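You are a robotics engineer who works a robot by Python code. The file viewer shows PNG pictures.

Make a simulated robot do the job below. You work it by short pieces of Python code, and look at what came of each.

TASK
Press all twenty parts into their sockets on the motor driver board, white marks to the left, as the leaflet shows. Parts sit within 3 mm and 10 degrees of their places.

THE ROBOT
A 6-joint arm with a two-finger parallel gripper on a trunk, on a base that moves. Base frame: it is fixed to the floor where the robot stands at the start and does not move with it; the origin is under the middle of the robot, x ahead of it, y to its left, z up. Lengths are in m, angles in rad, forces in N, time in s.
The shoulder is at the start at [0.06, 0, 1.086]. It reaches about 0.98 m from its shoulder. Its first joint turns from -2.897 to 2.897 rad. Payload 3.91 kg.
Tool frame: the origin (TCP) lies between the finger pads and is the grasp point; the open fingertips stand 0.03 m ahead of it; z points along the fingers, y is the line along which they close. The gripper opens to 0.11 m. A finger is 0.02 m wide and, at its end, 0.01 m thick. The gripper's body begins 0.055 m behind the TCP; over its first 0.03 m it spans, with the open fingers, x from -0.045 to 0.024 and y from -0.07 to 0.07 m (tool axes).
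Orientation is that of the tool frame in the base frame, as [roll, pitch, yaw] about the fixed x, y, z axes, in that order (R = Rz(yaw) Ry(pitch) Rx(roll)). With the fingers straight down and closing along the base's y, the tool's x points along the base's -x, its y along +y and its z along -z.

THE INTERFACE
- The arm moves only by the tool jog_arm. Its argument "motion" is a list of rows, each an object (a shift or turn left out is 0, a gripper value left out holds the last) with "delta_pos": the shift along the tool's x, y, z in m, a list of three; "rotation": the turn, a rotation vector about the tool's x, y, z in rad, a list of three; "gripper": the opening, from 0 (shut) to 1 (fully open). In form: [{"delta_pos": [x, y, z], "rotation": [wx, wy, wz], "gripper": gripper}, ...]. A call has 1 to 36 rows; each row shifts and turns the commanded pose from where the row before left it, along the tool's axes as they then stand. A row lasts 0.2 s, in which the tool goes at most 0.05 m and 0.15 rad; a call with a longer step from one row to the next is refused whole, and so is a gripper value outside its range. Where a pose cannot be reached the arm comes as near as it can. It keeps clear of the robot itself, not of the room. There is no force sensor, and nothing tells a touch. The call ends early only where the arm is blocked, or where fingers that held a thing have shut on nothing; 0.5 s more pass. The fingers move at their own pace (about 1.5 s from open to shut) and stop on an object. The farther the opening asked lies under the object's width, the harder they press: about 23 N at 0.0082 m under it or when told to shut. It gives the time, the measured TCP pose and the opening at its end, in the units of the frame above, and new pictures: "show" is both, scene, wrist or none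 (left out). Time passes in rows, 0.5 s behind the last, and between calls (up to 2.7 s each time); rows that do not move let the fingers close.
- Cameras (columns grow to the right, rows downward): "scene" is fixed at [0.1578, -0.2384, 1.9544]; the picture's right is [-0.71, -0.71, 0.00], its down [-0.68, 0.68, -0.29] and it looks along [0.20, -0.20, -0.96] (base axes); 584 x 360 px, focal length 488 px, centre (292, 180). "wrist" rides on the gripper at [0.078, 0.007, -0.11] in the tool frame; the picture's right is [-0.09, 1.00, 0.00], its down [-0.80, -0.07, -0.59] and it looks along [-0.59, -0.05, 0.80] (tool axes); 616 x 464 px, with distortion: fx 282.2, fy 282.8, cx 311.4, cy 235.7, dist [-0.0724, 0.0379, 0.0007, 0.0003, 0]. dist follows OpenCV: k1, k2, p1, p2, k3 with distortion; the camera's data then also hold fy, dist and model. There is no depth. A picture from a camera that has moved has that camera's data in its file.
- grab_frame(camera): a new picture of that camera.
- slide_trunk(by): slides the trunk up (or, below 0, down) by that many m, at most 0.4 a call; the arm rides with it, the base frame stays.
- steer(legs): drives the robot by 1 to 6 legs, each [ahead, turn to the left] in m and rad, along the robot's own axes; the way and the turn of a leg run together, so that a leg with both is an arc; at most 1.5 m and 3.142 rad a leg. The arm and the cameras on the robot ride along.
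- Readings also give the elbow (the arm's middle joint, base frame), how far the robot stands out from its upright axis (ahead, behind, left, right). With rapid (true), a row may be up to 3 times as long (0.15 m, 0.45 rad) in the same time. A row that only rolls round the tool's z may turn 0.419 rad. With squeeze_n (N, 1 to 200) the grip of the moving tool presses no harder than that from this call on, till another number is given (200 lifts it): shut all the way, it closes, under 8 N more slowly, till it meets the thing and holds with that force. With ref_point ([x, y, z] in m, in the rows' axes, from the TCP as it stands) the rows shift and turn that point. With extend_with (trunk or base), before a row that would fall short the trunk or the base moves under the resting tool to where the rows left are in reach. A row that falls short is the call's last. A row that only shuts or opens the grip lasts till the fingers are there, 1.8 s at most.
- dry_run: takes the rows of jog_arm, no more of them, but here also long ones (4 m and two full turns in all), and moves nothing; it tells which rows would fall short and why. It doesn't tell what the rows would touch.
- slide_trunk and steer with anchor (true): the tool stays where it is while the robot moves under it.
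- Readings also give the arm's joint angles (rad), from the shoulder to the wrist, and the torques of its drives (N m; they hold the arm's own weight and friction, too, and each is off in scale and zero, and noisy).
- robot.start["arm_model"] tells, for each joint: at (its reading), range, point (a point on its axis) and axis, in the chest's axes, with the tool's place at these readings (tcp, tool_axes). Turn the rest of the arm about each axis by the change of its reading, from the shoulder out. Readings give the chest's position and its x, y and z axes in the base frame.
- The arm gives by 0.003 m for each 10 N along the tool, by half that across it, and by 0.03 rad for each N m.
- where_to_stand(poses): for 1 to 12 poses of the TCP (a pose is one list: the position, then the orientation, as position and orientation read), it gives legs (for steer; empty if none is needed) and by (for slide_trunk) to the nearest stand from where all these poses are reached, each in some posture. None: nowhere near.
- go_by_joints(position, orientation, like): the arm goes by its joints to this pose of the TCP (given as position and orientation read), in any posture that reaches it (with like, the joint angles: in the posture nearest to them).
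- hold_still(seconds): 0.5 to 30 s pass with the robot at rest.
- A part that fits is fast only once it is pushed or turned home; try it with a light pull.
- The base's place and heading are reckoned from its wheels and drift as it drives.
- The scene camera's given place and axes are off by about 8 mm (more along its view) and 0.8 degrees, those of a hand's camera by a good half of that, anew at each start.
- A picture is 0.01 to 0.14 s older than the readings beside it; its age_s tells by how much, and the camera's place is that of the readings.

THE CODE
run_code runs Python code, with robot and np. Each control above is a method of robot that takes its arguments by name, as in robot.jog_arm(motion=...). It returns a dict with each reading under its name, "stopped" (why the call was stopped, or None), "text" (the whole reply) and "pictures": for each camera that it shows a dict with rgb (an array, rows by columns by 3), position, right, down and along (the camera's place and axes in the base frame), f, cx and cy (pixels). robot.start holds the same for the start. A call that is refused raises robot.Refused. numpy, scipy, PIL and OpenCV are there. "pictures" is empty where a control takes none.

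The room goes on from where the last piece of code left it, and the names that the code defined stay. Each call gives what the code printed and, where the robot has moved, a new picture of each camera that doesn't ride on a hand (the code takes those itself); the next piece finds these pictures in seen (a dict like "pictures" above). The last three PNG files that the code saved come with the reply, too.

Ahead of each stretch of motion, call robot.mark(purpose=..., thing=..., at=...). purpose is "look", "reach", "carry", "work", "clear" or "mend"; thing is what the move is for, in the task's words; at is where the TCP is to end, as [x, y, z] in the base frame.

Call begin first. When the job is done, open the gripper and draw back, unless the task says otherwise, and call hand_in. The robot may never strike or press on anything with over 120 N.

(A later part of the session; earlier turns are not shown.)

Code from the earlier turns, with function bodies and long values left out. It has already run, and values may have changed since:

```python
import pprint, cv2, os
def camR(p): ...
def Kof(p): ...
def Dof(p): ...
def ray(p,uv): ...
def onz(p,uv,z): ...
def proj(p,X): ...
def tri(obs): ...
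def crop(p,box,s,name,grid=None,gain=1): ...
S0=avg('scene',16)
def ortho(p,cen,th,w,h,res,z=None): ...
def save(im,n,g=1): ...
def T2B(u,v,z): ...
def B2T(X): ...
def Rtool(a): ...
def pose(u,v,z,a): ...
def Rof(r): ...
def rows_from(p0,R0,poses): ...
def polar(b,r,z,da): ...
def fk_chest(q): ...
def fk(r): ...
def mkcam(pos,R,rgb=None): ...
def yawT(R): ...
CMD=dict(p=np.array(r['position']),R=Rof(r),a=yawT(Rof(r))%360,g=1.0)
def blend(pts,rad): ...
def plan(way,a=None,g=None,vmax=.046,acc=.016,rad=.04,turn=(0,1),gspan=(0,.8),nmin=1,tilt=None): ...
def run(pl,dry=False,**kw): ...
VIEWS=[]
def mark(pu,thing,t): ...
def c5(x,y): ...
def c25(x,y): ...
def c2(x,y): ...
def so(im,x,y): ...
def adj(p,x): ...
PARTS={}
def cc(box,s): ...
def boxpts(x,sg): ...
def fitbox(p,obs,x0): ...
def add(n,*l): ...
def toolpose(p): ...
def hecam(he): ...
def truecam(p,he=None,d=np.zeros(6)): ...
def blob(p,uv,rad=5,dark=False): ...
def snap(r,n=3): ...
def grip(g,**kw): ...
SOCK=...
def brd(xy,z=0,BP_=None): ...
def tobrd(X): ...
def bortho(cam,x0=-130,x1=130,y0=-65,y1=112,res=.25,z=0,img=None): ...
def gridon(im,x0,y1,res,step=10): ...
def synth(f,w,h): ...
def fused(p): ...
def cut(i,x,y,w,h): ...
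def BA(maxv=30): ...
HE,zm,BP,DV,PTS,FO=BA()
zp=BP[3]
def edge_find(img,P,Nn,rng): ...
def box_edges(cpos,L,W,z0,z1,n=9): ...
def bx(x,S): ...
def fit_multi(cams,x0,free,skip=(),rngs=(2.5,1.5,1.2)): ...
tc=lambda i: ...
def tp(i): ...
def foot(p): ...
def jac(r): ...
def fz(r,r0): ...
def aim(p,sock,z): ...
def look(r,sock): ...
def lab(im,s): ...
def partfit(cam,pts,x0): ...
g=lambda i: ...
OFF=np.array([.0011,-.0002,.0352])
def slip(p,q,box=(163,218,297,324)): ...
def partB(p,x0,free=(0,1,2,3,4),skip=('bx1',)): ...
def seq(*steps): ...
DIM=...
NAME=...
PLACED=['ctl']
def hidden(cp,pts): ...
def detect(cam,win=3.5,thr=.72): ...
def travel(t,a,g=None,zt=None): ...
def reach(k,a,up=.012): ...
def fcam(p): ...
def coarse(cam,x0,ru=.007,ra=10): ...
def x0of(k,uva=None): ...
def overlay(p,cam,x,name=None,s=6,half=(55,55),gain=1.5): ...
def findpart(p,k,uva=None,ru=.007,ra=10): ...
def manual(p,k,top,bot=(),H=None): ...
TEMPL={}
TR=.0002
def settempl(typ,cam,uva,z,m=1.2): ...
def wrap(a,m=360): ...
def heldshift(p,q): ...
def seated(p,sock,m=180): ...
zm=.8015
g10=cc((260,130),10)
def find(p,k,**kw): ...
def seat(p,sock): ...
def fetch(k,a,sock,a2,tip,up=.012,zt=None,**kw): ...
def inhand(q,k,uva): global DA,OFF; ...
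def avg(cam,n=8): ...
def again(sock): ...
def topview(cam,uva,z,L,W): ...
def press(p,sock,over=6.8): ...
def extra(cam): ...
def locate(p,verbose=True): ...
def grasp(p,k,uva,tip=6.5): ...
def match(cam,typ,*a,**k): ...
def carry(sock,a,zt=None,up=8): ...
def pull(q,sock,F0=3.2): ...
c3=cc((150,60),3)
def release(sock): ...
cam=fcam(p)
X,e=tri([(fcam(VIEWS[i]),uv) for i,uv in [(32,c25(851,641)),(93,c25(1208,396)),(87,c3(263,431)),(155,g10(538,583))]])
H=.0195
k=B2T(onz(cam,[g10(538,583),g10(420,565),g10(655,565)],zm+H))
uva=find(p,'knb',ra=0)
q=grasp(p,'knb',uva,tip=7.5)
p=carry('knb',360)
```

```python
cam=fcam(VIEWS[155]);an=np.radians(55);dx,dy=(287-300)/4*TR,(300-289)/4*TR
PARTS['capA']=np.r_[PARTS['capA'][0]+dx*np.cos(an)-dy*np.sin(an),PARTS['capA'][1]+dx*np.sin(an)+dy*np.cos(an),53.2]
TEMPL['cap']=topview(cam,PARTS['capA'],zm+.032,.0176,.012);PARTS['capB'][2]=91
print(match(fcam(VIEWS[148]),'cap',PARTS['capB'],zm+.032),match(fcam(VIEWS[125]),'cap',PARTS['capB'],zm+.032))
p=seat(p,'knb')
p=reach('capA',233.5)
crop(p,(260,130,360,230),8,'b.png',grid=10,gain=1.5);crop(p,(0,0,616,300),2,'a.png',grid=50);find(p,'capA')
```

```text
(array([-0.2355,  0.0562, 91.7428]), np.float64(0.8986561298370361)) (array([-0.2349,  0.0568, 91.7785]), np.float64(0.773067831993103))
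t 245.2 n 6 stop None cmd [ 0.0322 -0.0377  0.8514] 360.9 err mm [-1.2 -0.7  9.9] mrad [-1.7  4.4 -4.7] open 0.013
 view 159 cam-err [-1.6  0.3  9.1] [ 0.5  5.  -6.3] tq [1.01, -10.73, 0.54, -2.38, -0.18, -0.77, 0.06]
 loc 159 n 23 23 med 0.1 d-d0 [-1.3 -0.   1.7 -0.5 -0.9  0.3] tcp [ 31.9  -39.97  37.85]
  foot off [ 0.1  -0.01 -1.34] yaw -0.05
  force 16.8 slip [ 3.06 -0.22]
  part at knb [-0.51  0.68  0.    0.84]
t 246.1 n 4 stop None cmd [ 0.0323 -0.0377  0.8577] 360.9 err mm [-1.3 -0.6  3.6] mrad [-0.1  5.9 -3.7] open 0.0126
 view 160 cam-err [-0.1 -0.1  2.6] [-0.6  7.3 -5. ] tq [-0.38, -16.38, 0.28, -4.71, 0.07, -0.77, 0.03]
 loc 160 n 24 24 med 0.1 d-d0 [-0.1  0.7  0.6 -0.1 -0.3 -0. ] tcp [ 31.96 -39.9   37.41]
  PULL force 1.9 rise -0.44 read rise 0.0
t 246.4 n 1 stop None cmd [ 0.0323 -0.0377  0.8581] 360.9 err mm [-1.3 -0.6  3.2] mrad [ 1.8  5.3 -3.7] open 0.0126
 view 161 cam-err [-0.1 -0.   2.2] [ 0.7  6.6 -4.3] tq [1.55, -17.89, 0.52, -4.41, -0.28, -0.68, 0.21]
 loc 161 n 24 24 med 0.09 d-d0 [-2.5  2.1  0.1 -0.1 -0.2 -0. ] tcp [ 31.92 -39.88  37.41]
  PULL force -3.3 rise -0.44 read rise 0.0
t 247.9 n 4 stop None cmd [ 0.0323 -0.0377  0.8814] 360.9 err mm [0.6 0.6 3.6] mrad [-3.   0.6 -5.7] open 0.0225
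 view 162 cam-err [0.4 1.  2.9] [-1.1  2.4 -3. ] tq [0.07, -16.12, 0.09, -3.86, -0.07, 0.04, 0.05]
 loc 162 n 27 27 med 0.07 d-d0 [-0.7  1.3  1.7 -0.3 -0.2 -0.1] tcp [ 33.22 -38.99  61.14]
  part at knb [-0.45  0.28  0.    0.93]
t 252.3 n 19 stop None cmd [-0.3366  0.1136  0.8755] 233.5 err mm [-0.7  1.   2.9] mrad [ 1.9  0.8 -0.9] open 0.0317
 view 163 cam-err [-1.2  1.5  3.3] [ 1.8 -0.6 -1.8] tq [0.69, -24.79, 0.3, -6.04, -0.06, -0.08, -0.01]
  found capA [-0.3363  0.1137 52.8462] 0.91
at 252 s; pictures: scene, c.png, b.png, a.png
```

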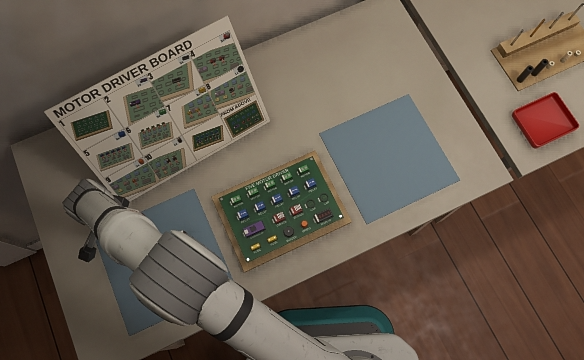

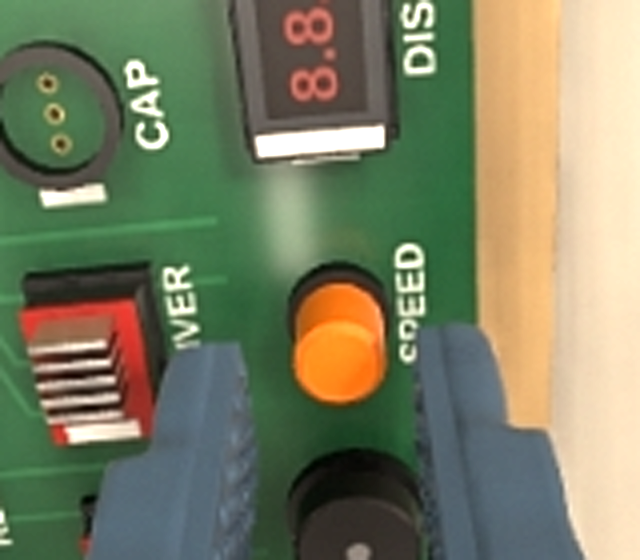

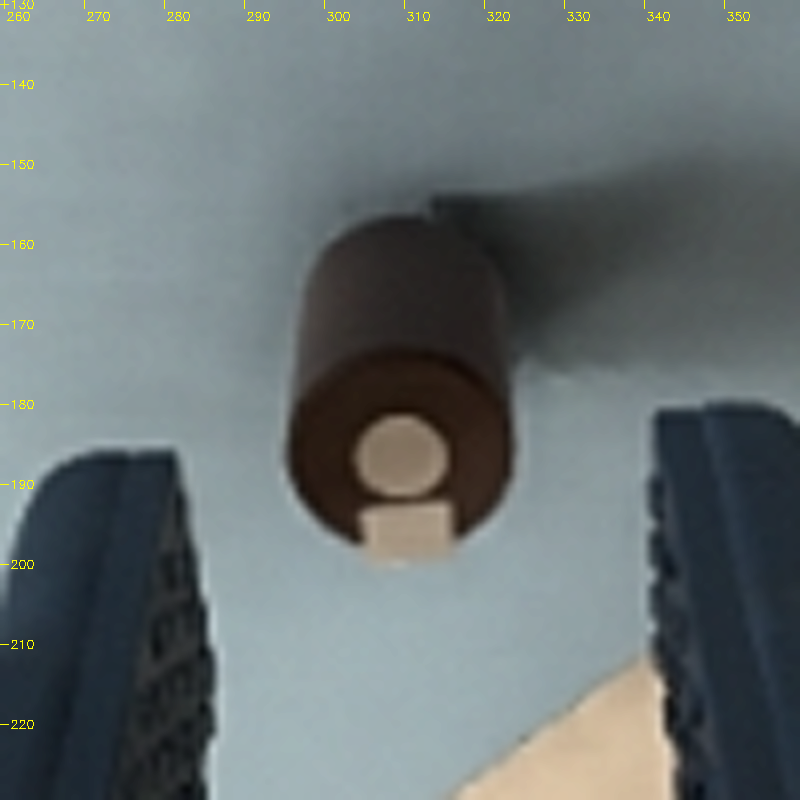

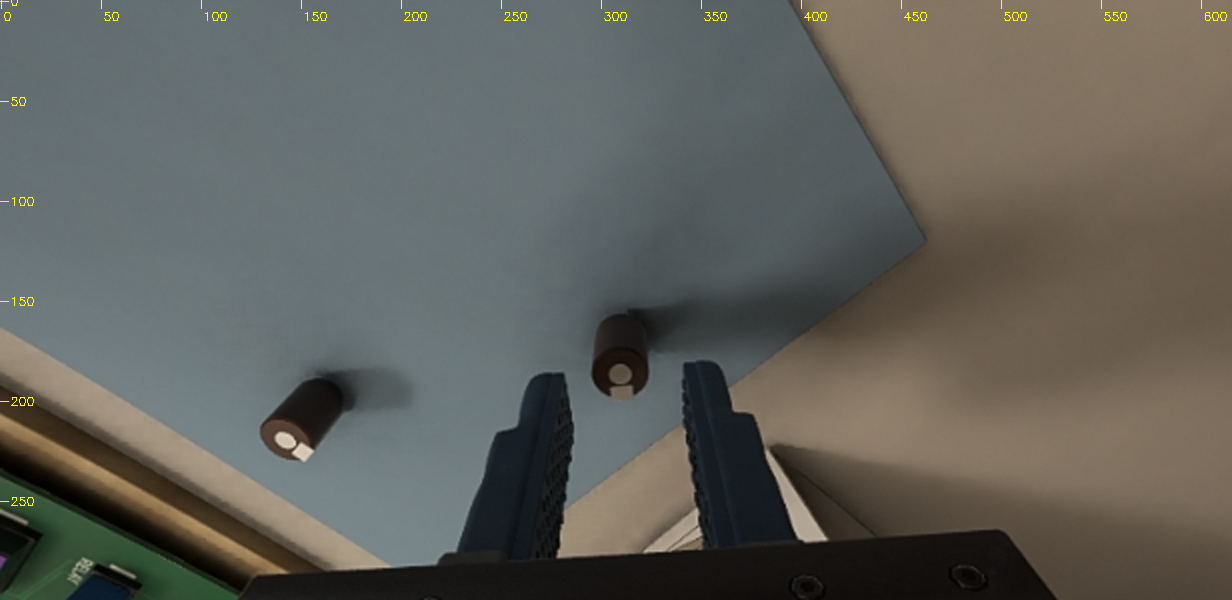

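```python
X,e=tri([(fcam(VIEWS[i]),uv) for i,uv in [(0,c2(1197,115)),(87,c3(577,592)),(155,c2(447,144)),(163,cc((260,130),8)(401,456))]]);print(B2T(X),X[2]-zm,e)
DIM['cap'][2]=32.4
p=snap(p['r']);uva=find(p,'capA')
q=grasp(p,'capA',uva,tip=10);crop(q,(270,165,350,245),8,'a.png',gain=1.6)
p=carry('cap1',360);crop(p,(100,40,480,280),3,'b.png',gain=1.2)
f=p['t']+p['R'].apply(OFF);t=B2T(f);w,sc=match(fcam(p),'cap',[t[0],t[1],180+BP[2]],t[2]+.0324,.003,8,.5);print((w[:2]-t[:2])*1e3,w[2]-BP[2],sc)
```

```text
[-0.3361  0.1138  0.8335] 0.03195725822939954 [array([ 0.4, -0.3]), array([-0.1, -0.3]), array([-0.2, -0.7]), array([-0. ,  0.2])]
 view 164 cam-err [-1.2  1.5  3.3] [ 1.8 -0.6 -1.8] tq [0.69, -24.79, 0.3, -6.04, -0.06, -0.08, -0.01]
  found capA [-0.3364  0.1136 52.986 ] 0.91
t 253.8 n 5 stop None cmd [-0.3354  0.1121  0.8382] 233.0 err mm [-0.5  2.1  2. ] mrad [ 2.8  1.1 -1.9] open 0.0317
t 254.6 n 1 stop None cmd [-0.3354  0.1121  0.8382] 233.0 err mm [-1.4  1.6  1.7] mrad [ 2.8  1.1 -1.9] open 0.0166
 view 165 cam-err [-1.4  2.1  1.6] [ 4.1 -1.6 -1.9] tq [1.39, -25.05, 0.22, -6.13, 0.01, -0.01, -0.01]
  in hand [-1.37  0.   38.34] turn 0.01 score 0.86
t 259.5 n 22 stop None cmd [0.0696 0.0012 0.8679] 360.8 err mm [-0.6  0.3  3. ] mrad [-1.1 -0.2 -4.3] open 0.0166
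 view 166 cam-err [-1.8  1.2  3. ] [-0.8  2.2 -3.5] tq [1.23, -17.05, 0.59, -3.77, -0.1, 0.1, 0.01]
 loc 166 n 14 14 med 0.1 d-d0 [ 0.9  1.8  1.3 -0.6 -0.8  0.1] tcp [69.96 -0.65 47.58]
  foot off [ 0.63 -0.66  9.24] yaw -0.05
  slip [-0.32 -0.66]
[-0.0243 -0.0005] 180.83183929047237 0.793182373046875
at 259 s; pictures: scene, a.png, b.png
```

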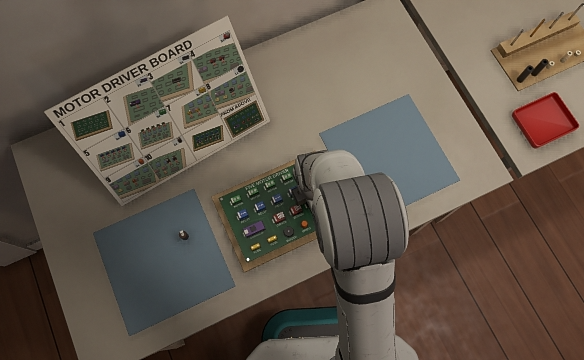

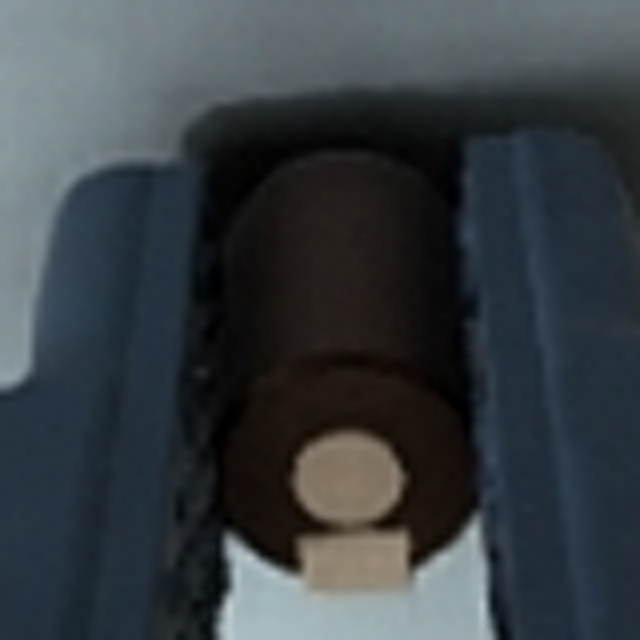

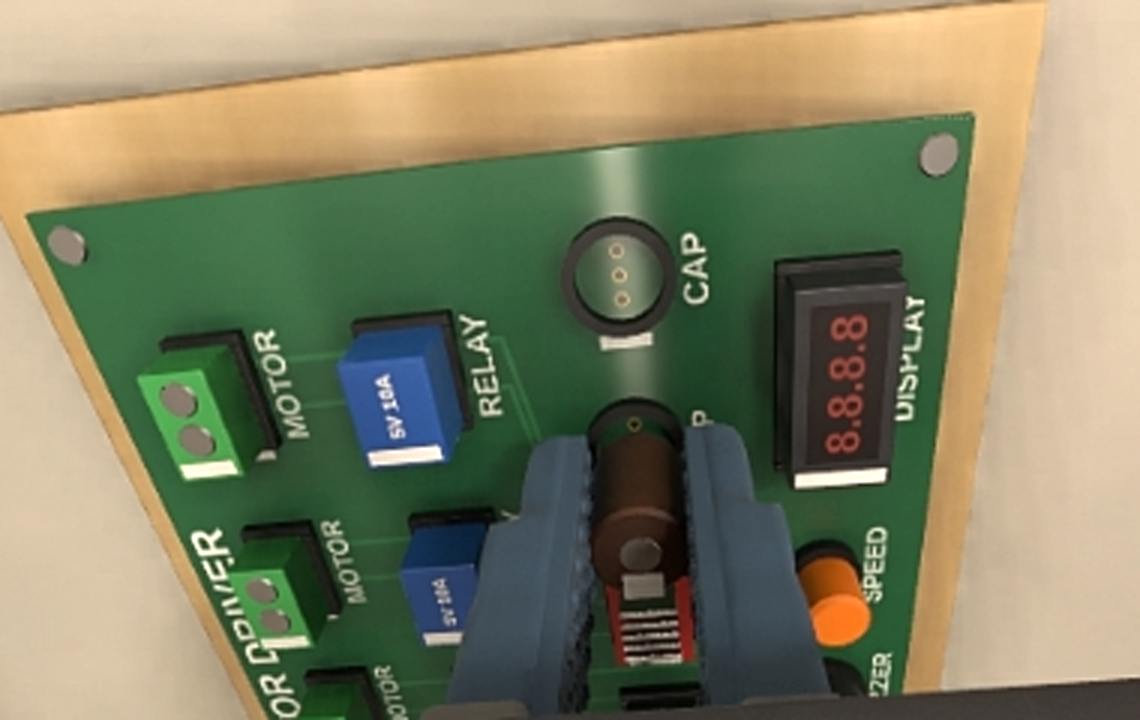

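```python
seated.__defaults__=(180,)
p=seat(p,'cap1')
PARTS['capB']=np.array([-.2352,.0565,91.5])
p=fetch('capB',271.5,'cap2',360,10)
f=p['t']+p['R'].apply(OFF);t=B2T(f);w,sc=match(fcam(p),'cap',[t[0],t[1],180+BP[2]],t[2]+.0324,.003,8,.5);print((w[:2]-t[:2])*1e3,w[2]-BP[2],sc)
```

```text
t 260.6 n 5 stop None cmd [0.0689 0.0019 0.8519] 360.9 err mm [-0.4  1.  10.7] mrad [-1.1 -0.2 -5. ] open 0.0166
 view 167 cam-err [-0.6  0.6  9.2] [-2.   3.3 -5.3] tq [-1.05, -9.2, 0.5, -1.92, 0.31, -0.62, -0.04]
 loc 167 n 11 11 med 0.11 d-d0 [ 0.6  1.2  1.6 -0.5 -0.5 -0. ] tcp [69.67  0.03 38.4 ]
   + 3 parts: tcp [69.67  0.04 38.32]
  foot off [ 0.34  0.07 -0.02] yaw -0.09
  force 20.4 slip [-0.18 -0.01]
  part at cap1 [ 0.35 -0.01 -0.34  0.75]
t 261.7 n 5 stop None cmd [0.0693 0.002  0.8594] 360.9 err mm [-0.6  0.9  3.2] mrad [-1.1 -0.2 -4. ] open 0.0166
 view 168 cam-err [-0.8  0.5  1.7] [-1.1  3.3 -4.5] tq [1.46, -19.92, -0.15, -3.97, -0.1, -0.18, 0.07]
 loc 168 n 10 10 med 0.1 d-d0 [ 0.6  1.2  0.6 -0.4 -0.4 -0. ] tcp [69.7   0.05 38.44]
   + 3 parts: tcp [69.69  0.06 38.35]
  PULL force -8.0 rise 0.03 read rise 0.0
t 263.4 n 5 stop None cmd [0.0693 0.002  0.8938] 360.9 err mm [-1.   1.1  4.5] mrad [-1.1 -0.2 -4. ] open 0.0266
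 view 169 cam-err [-0.3  1.2  4.5] [-1.2  2.3 -5.3] tq [0.71, -16.56, -0.1, -4.24, -0.02, 0.06, -0.01]
 loc 169 n 19 19 med 0.07 d-d0 [ 0.8  1.1  2.1 -0.7 -0.1 -0.1] tcp [69.52  0.13 74.81]
  part at cap1 [0.28 0.02 1.41 0.91]
t 266.8 n 14 stop None cmd [-0.2352  0.0565  0.8759] 271.5 err mm [-2.9  2.3  2.6] mrad [-3.1 -4.2 -2.1] open 0.0317
 view 170 cam-err [-2.8  0.8  1.3] [ 0.4 -5.  -0.4] tq [1.02, -20.77, -0.11, -5.37, 0.06, -0.17, 0.02]
 view 171 cam-err [-2.8  0.8  1.3] [ 0.4 -5.  -0.4] tq [1.02, -20.77, -0.11, -5.37, 0.06, -0.17, 0.02]
  found capB [-0.2346  0.0565 93.3391] 0.83
t 268.1 n 5 stop None cmd [-0.2327  0.0549  0.8393] 273.3 err mm [-1.1  0.9  3.7] mrad [-2.3 -5.6 -4.2] open 0.0317
t 268.9 n 1 stop None cmd [-0.2327  0.0549  0.8393] 273.3 err mm [-1.2  1.2  3.6] mrad [-2.3 -5.6 -4.2] open 0.0169
 view 172 cam-err [-0.9 -0.5  4.3] [-1.1 -3.8 -5.5] tq [0.55, -21.86, -0.13, -4.39, 0.02, -0.07, -0.06]
  in hand [-0.75  0.17 41.76] turn -1.36 score 0.79
t 272.6 n 16 stop None cmd [0.1039 0.0017 0.8713] 362.2 err mm [-2.5  1.8  4.8] mrad [-5.9  4.6 -0.3] open 0.0169
 view 173 cam-err [-0.5  1.5  3. ] [-3.6  5.5 -2.3] tq [1.47, -17.59, 0.09, -4.52, -0.02, -0.19, -0.04]
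 loc 173 n 7 7 med 0.07 d-d0 [-0.   1.2  1.  -0.7 -0.3 -0.1] tcp [103.54   0.03  51.8 ]
   + 2 parts: tcp [103.53   0.    51.63]
  foot off [ 0.01 -0.07  9.87] yaw 0.06
  slip [-0.78 -0.73]
[-0.2503  0.3767] 183.3791733056657 0.7828341126441956
at 273 s; pictures: scene, c.png, a.png, b.png
```

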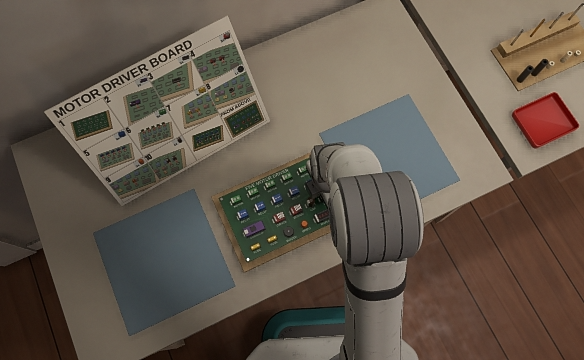

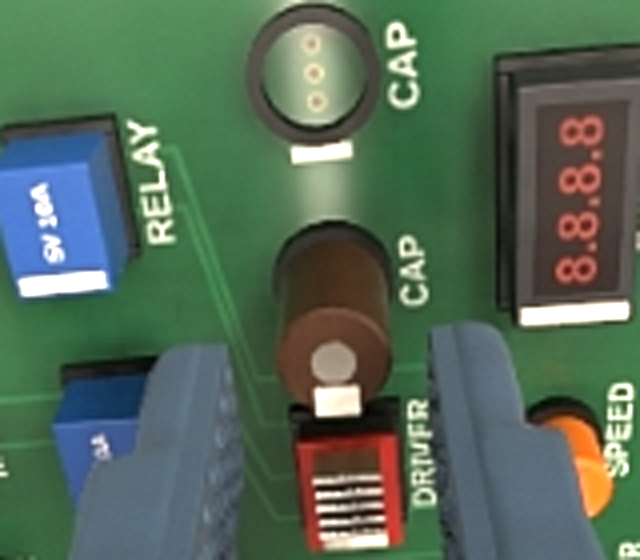

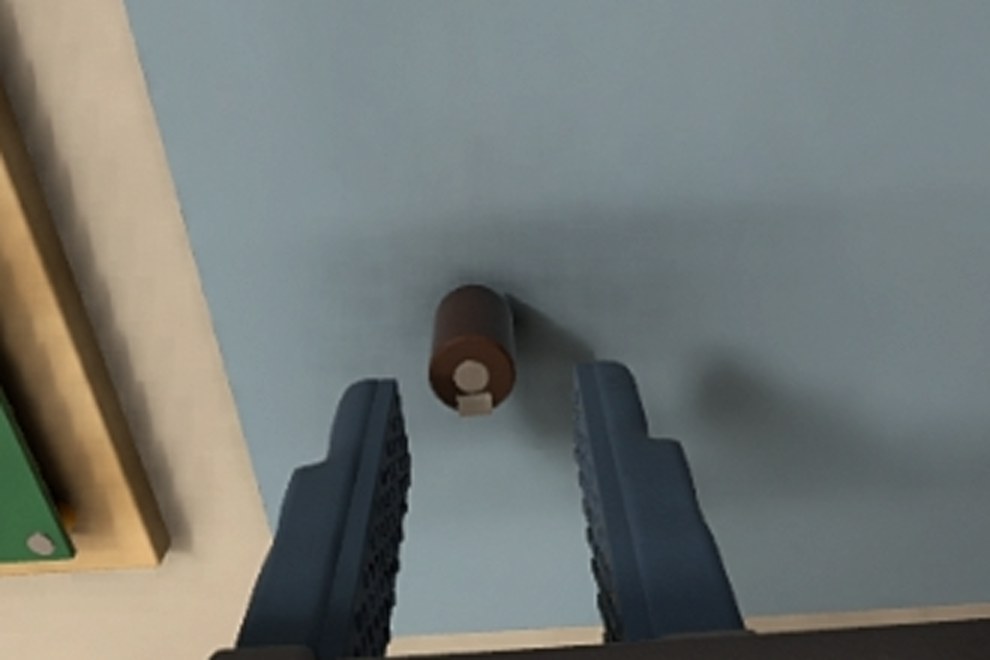

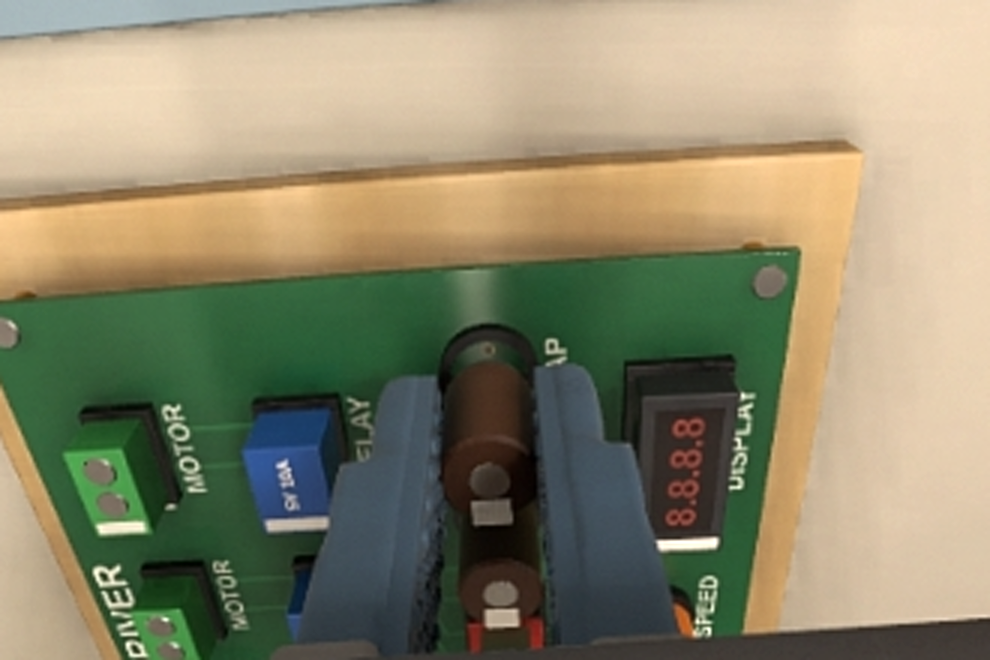

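```python
DA=0.0;OFF[0]-=.0002
pull.__defaults__=(2.0,)
p=seat(p,'cap2')
crop(p,(100,40,480,290),4,'b.png',gain=1.2)
```

```text
t 273.9 n 5 stop None cmd [0.1041 0.0018 0.8547] 360.8 err mm [-1.5  1.   9.6] mrad [-1.1 -0.2 -4.5] open 0.0169
 view 174 cam-err [-2.4  1.3 10.1] [ 0.4  1.2 -3.1] tq [0.83, -10.23, 0.29, -1.56, -0.18, -0.49, 0.14]
 loc 174 n 5 5 med 0.05 d-d0 [-0.   0.7  1.3 -0.6 -1.1  0.3] tcp [104.04  -0.05  41.46]
   + 2 parts: tcp [104.03  -0.08  41.29]
  foot off [ 0.08  0.02 -0.46] yaw -0.12
  force 17.3 slip [ 0.05 -0.12]
  part at cap2 [0.62 0.2  0.85 0.78]
t 275.0 n 5 stop None cmd [0.1042 0.0018 0.8613] 360.8 err mm [-1.4  1.   3. ] mrad [ 0.8 -0.9 -4.5] open 0.0169
 view 175 cam-err [-2.4  1.4  3.5] [ 2.1  1.5 -2.7] tq [2.13, -18.97, 0.28, -3.87, -0.38, 0.02, 0.06]
 loc 175 n 5 5 med 0.07 d-d0 [ 0.2  0.2  1.9 -0.7 -1.1  0.4] tcp [104.15  -0.09  41.57]
   + 2 parts: tcp [104.12  -0.11  41.41]
  PULL force -4.7 rise 0.12 read rise 0.0
t 276.8 n 5 stop None cmd [0.1042 0.0018 0.8938] 360.8 err mm [-1.2  0.8  3.7] mrad [ 0.8 -0.9 -4.5] open 0.0267
 view 176 cam-err [-0.6  1.2  3.4] [ 2.4  1.  -3.5] tq [0.95, -17.6, 0.11, -4.81, -0.05, 0.06, 0.06]
 loc 176 n 9 9 med 0.06 d-d0 [-0.   1.4  2.2 -0.4 -1.3 -0.5] tcp [105.27   0.02  73.45]
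   + 2 parts: tcp [105.26  -0.05  73.35]
  part at cap2 [ 0.25 -0.02 -0.7   0.93]
at 277 s; pictures: scene, c.png, b.png
```

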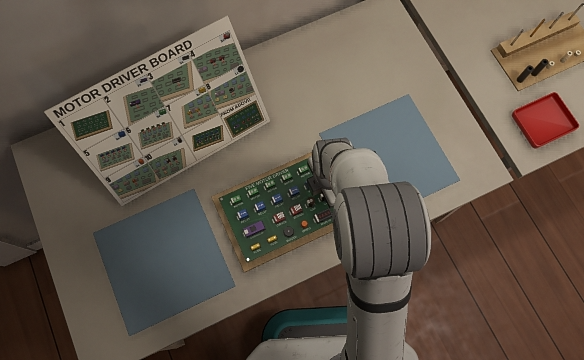

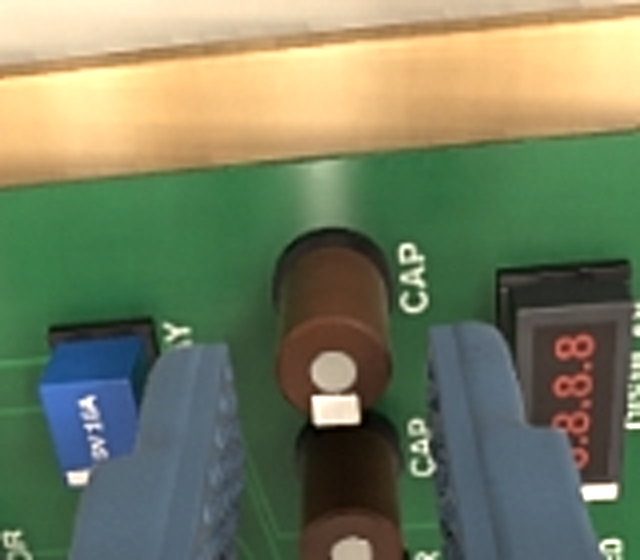

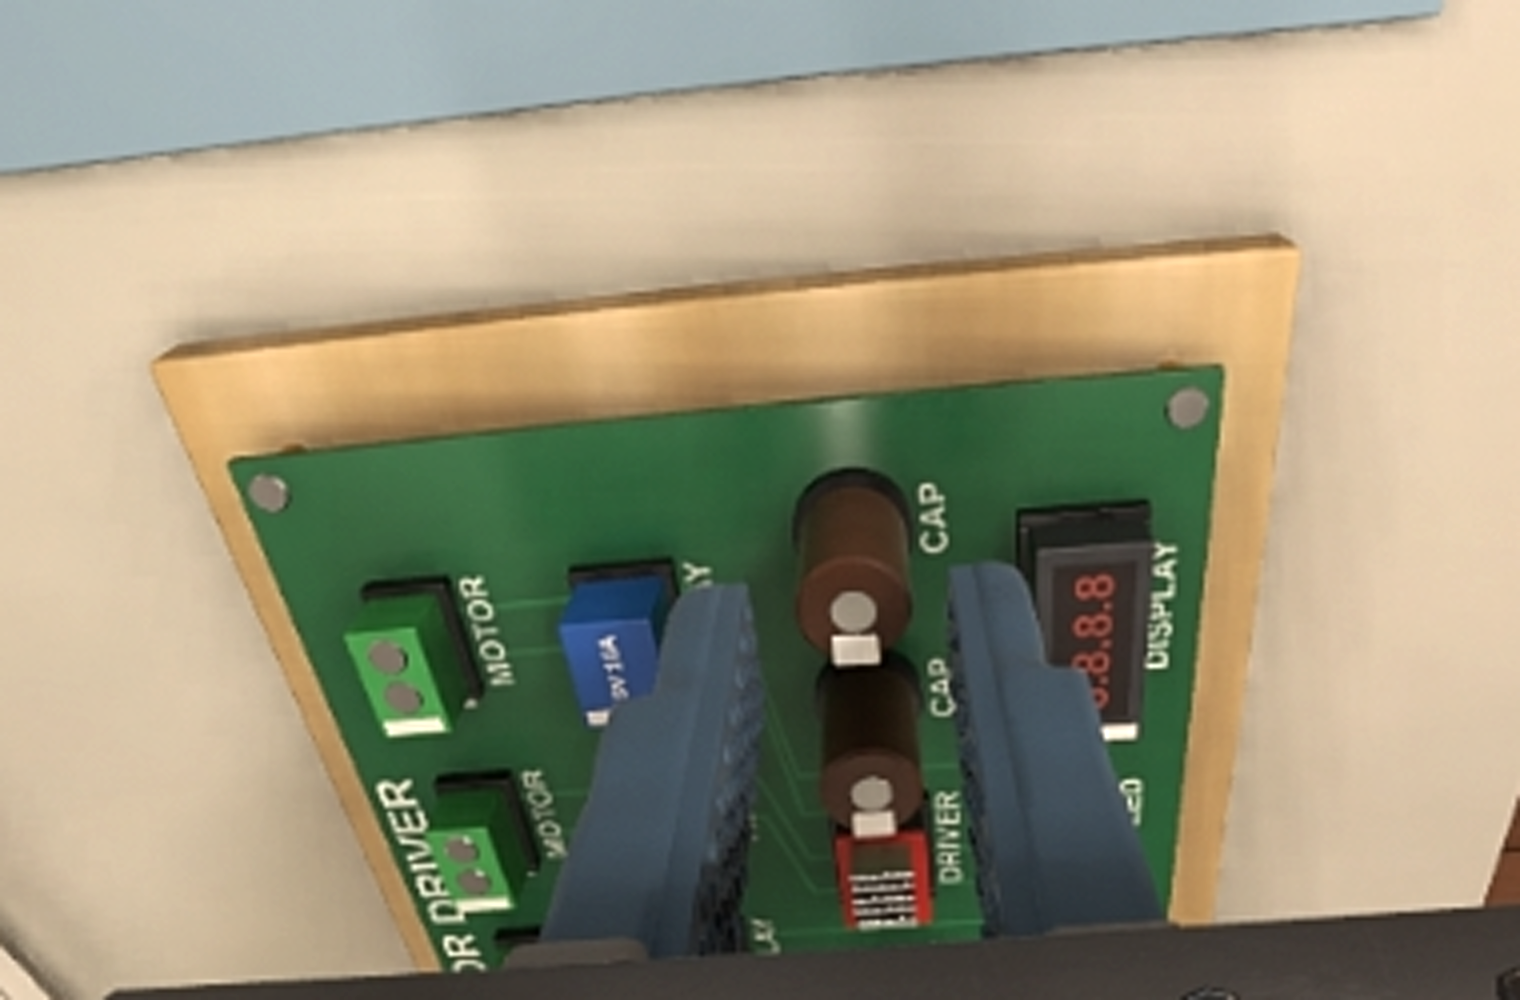

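```python
t=B2T(brd(SOCK['ctl'])[0]);TEMPL['ctl']=topview(fcam(VIEWS[29]),[t[0],t[1],180+BP[2]],zp+.014,.0472,.0188)
first={'ctl':31,'dsp':39,'drv1':47,'drv2':54,'rel5':61,'rel4':71,'rel3':78,'rel2':85,'rel1':92,'mot1':100,'mot2':108,'mot4':116,'mot5':123,'mot3':132,'fus1':139,'fus2':147,'buz':154,'knb':162,'cap1':169,'cap2':176}
rel_views=sorted(first.values())
def survey(views):
  for k in sorted(first):
    typ=k[:3].replace('mot','ter');H=DIM[typ][2];P=brd(SOCK[k],H)[0];t=B2T(P);o=[]
    for i in views:
        if i<first[k]: continue
        cam=fcam(VIEWS[i]);q=proj(cam,P)[0]
        if not(70<q[0]<550 and 20<q[1]<265): continue
        w,sc=match(cam,typ,[t[0],t[1],(0 if typ in('fus','knb','buz') else 180)+BP[2]],P[2],.003,0)
        e=tobrd(T2B(w[0],w[1],0))[:2]-SOCK[k];cp=tobrd(cam['position']);s=(np.array(SOCK[k])-cp[:2])/(cp[2]-H)
        if sc>.72 and np.linalg.norm(s)>.4: o.append(f'{i}:{e@s/(s@s):+.1f}')
    print(k,' '.join(o))
survey(rel_views)
```

```text
buz 154:+0.3 162:+0.6
cap1 169:-0.6 176:-0.4
cap2 176:-0.5
ctl 31:-0.2
drv1 47:+0.5 78:+0.8 108:+1.5 116:+1.5 132:+2.5 147:+3.3
drv2 54:+0.5 71:+0.8 116:+1.4 123:+1.6 132:+2.4 162:+3.3 169:+2.8
dsp 39:+0.3 71:+1.6
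fus1 139:-0.0 147:-0.3
fus2 147:-0.0 154:+0.1
knb 162:+0.9
mot1 100:+0.0 139:+0.3 147:+0.4
mot2 108:-0.1 132:+0.6 139:+0.1 147:+0.2 154:+0.3
mot3 132:+0.5 147:+0.1 154:+0.1 162:+0.2 169:+0.4
mot4 116:+0.0 154:+0.1 162:+0.1 169:+0.3 176:+0.3
mot5 123:+0.0 162:+0.3 169:+0.4 176:+0.5
rel1 92:-0.1 100:-0.1 108:-0.2 139:+0.6 147:+0.6
rel2 85:-0.1 92:-0.0 108:-0.1 139:+0.6 147:+0.7 154:+0.6
rel3 78:-0.1 85:-0.1 132:+0.8 147:+0.7 154:+0.7 162:+0.7
rel4 71:-0.0 78:-0.1 116:-0.1 154:+0.7 162:+0.7
rel5 61:-0.0 71:+0.0 123:-0.1 162:+0.7 169:+0.8
at 277 s; pictures: none, as the robot has not moved
```

```python
c=B2T(CMD['p']);t=(.075,0.0,1.03)
mark('clear','motor driver board',t)
r=run(plan([(c[0],c[1],.95),t],g=.11,gspan=(.25,1)))
p=locate(snap(r,4));cam=fcam(p)
for k in sorted(SOCK): seated(p,k,0 if k[:3] in('fus','knb','buz') else 180)
save(bortho(cam,-150,145,-80,125,.2,z=14)[0],'a.png',1.25)
S2=avg('scene',4);save(np.vstack([cv2.resize(S0['rgb'],None,fx=2,fy=2),cv2.resize(S2['rgb'],None,fx=2,fy=2)]),'b.png',1.3)
```

```text
t 278.5 n 6 stop None cmd [0.075 0.    1.03 ] 360.8 err mm [-1.3  2.   5.3] mrad [-3.   0.4 -4.5] open 0.1097
 view 177 cam-err [-1.2  2.1  4.3] [-0.3  3.8 -4.1] tq [0.62, -13.46, 0.12, -6.96, -0.05, 0.05, -0.01]
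 loc 177 n 9 9 med 0.1 d-d0 [ 0.8  0.5  1.5 -0.1 -0.6  0.2] tcp [ 74.93  -0.23 211.66]
   + 4 parts: tcp [ 74.84  -0.33 211.49]
  part at buz [-0.1  -0.14  0.    0.94]
  part at cap1 [ 0.12 -0.17 -0.6   0.89]
  part at cap2 [ 0.2  -0.01 -0.11  0.91]
  part at ctl [-2.3   0.14  0.49  0.35]
  part at drv1 [-0.79  0.57  2.48  0.76]
  part at drv2 [-1.28 -0.11 -2.02  0.61]
  part at dsp [ 0.16 -0.5   0.37  0.74]
  part at fus1 [-2.01 -0.1  -0.69  0.6 ]
  part at fus2 [-2.16  0.08 -1.9   0.67]
  part at knb [-0.89  0.18  0.    0.86]
  part at mot1 [0.07 0.17 1.42 0.7 ]
  part at mot2 [-0.46  0.09  0.23  0.76]
  part at mot3 [-0.42  0.1   0.15  0.81]
  part at mot4 [-0.31  0.05  0.51  0.86]
  part at mot5 [-0.22  0.03  0.55  0.87]
  part at rel1 [-0.45 -0.07  1.2   0.6 ]
  part at rel2 [-0.43  0.02  0.65  0.69]
  part at rel3 [-0.36 -0.01  0.4   0.71]
  part at rel4 [-0.32 -0.02  0.99  0.71]
  part at rel5 [-0.26  0.01  0.74  0.72]
at 278 s; pictures: scene, a.png, b.png
```

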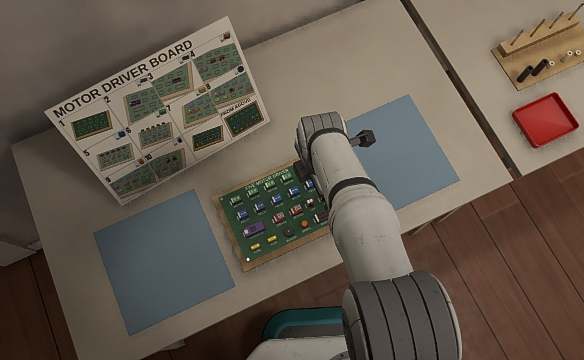

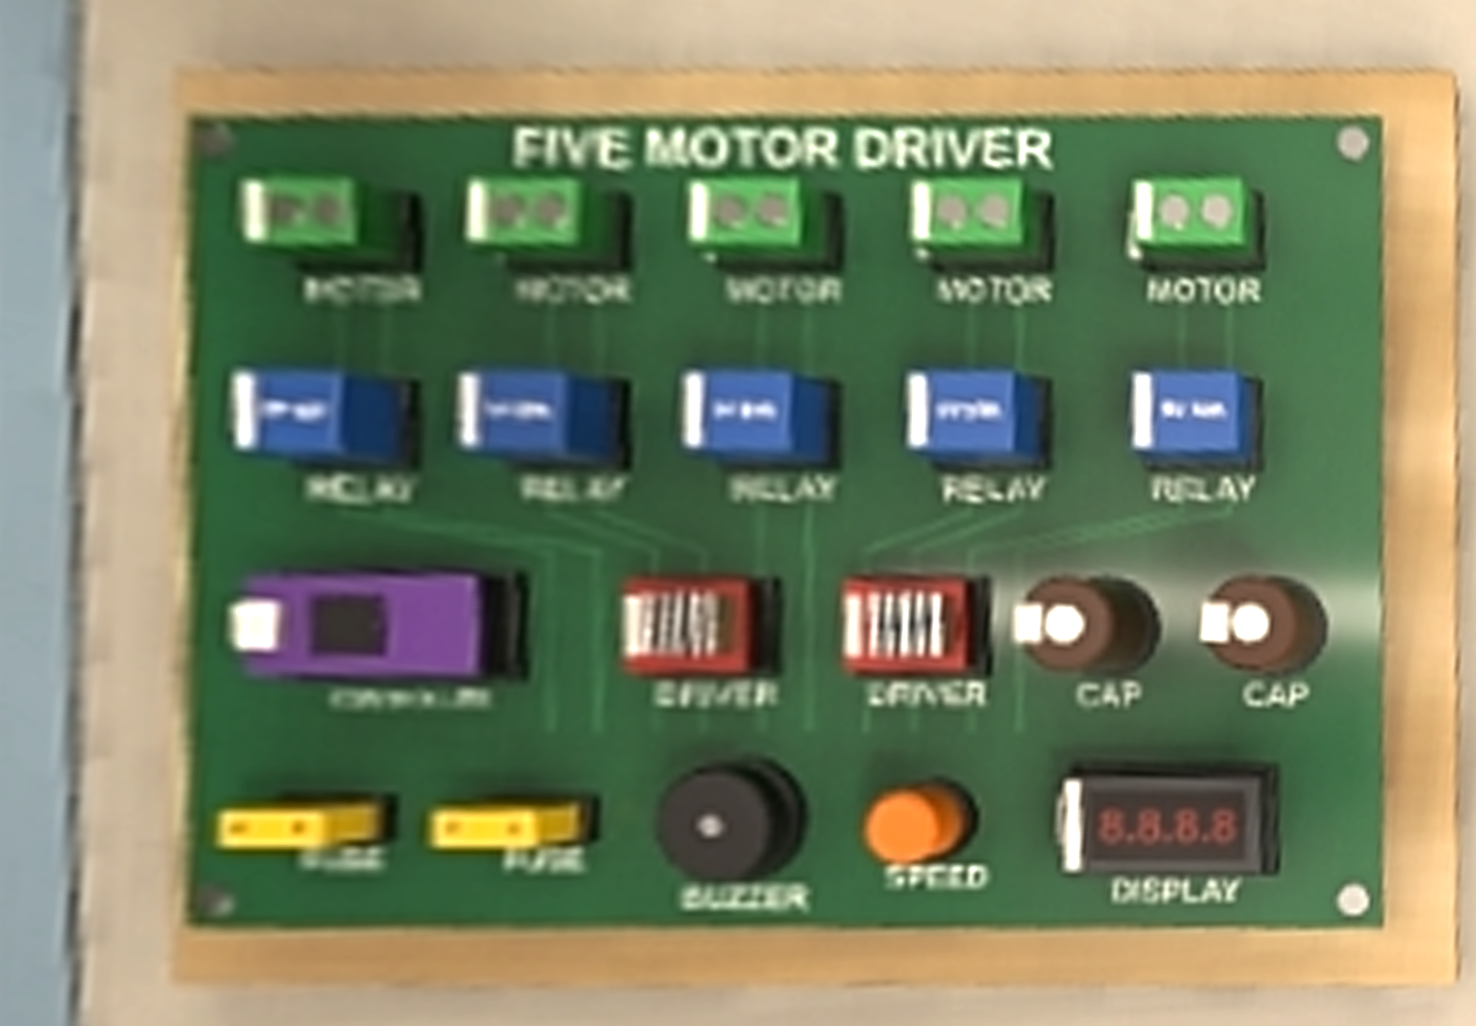

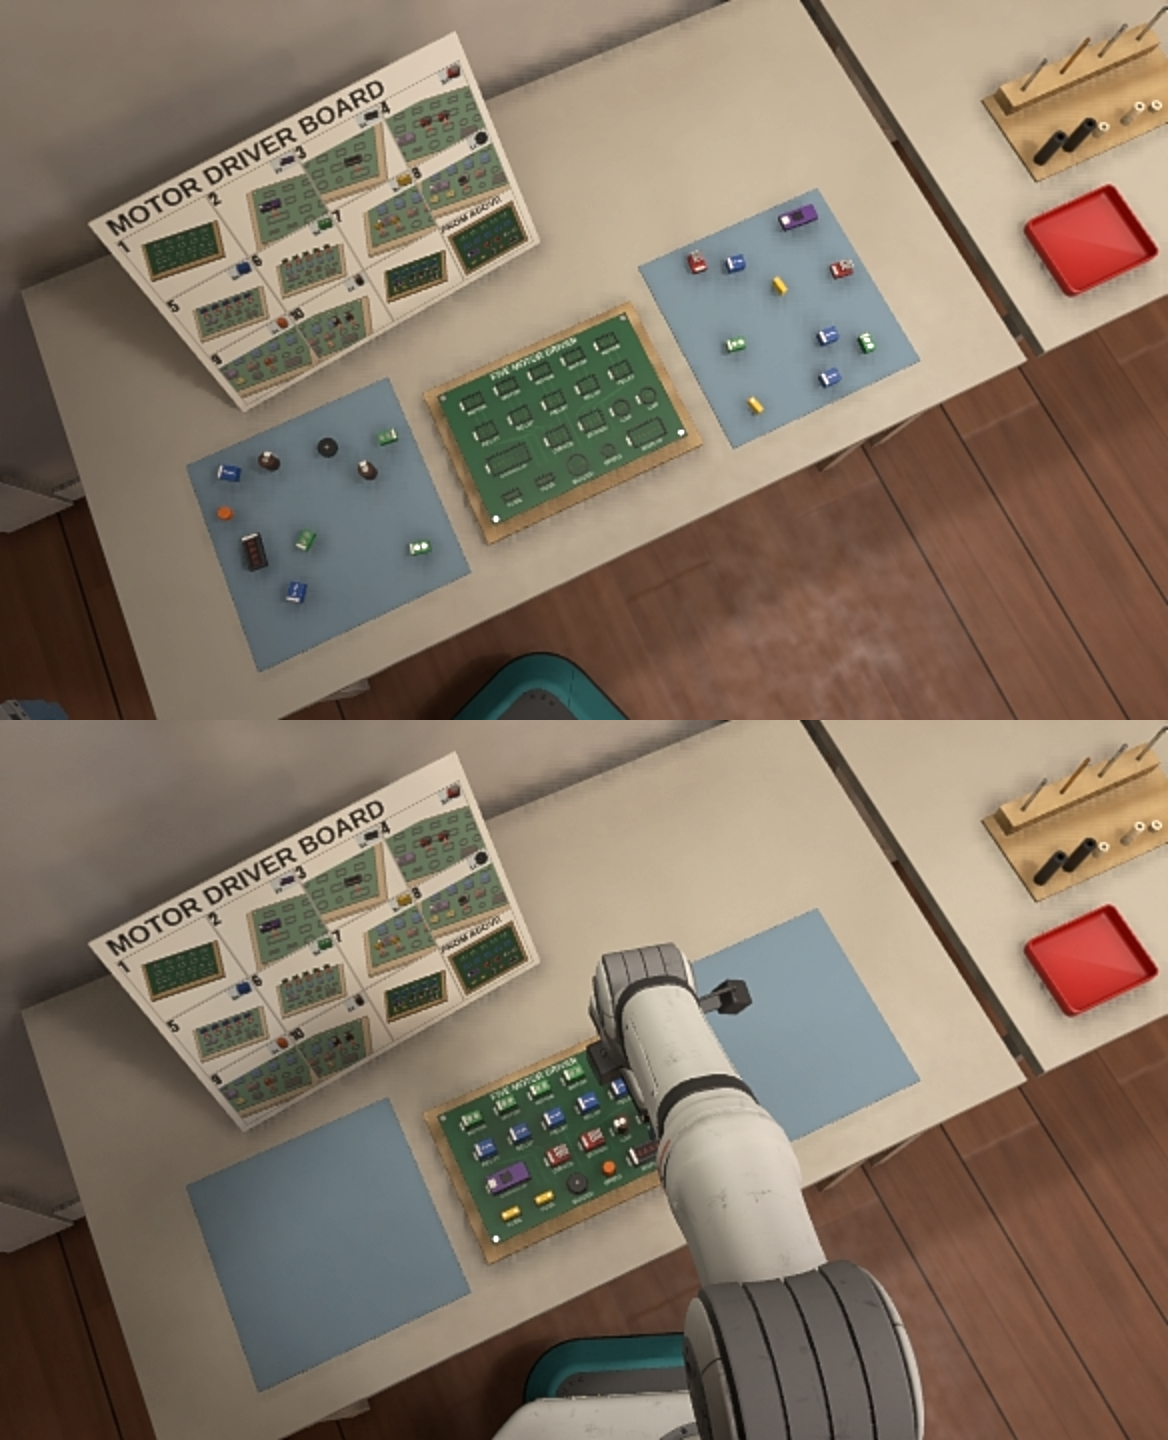

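```python
for i in (29,85,139,147): print(i,partB(VIEWS[i],[-78,0,180,45.8,19.7,4,14],skip=('bx1','bx-1','by1','by-1')))
ims=[]
for i in (147,177):
    row=[]
    for k in('ctl','fus1','fus2'):
        L,W,H=DIM[k[:3]];x,y=SOCK[k];im,_=bortho(fcam(VIEWS[i]),x-30,x+30,y-16,y+16,.12,z=H);im=np.clip(im*1.4,0,255).astype(np.uint8)
        cv2.rectangle(im,(int((30-L/2)/.12),int((16-W/2)/.12)),(int((30+L/2)/.12),int((16+W/2)/.12)),(255,0,0),1);row.append(im)
    ims.append(np.hstack(row))
save(np.vstack(ims),'a.png')
```

```text
29 [-77.97   0.04 180.08  45.74  19.68   4.    14.  ]
85 [-77.86  -0.71 179.92  45.51  21.31   4.    14.  ]
139 [-77.93  -0.06 179.93  46.11  20.09   4.    14.  ]
147 [ -65.26   19.37  179.8    21.56 -306.39    4.     14.  ]
at 278 s; pictures: a.png
```

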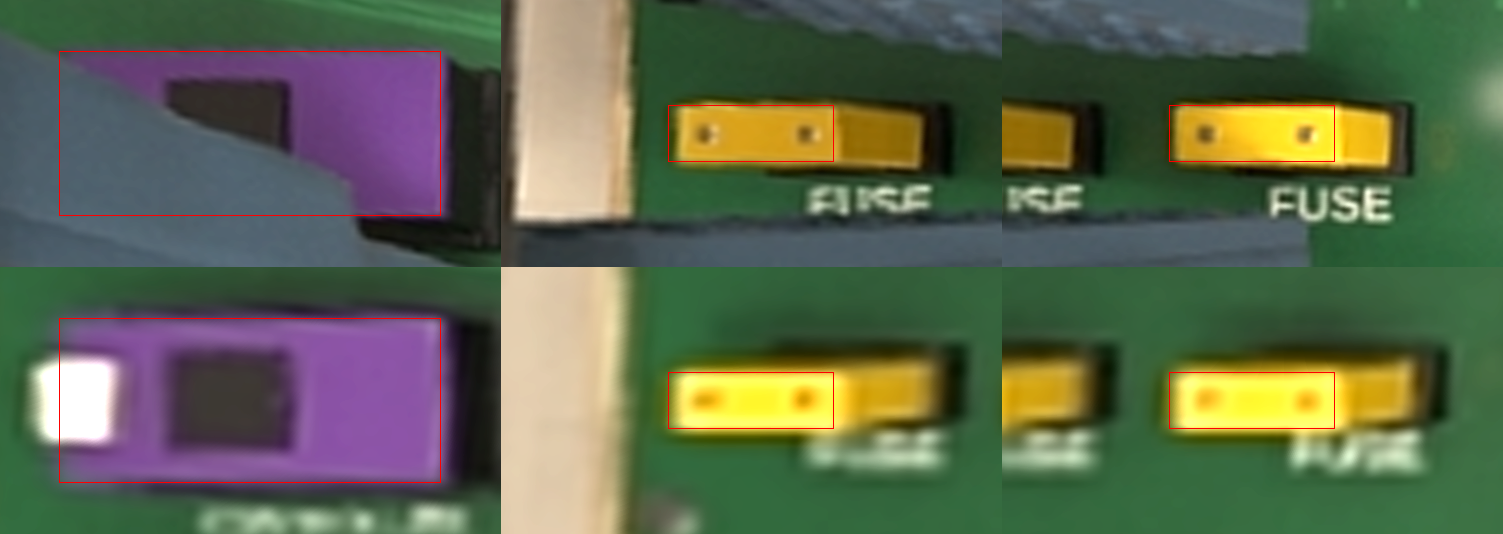

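Request:
hand_in()

```text
Handed in.
```

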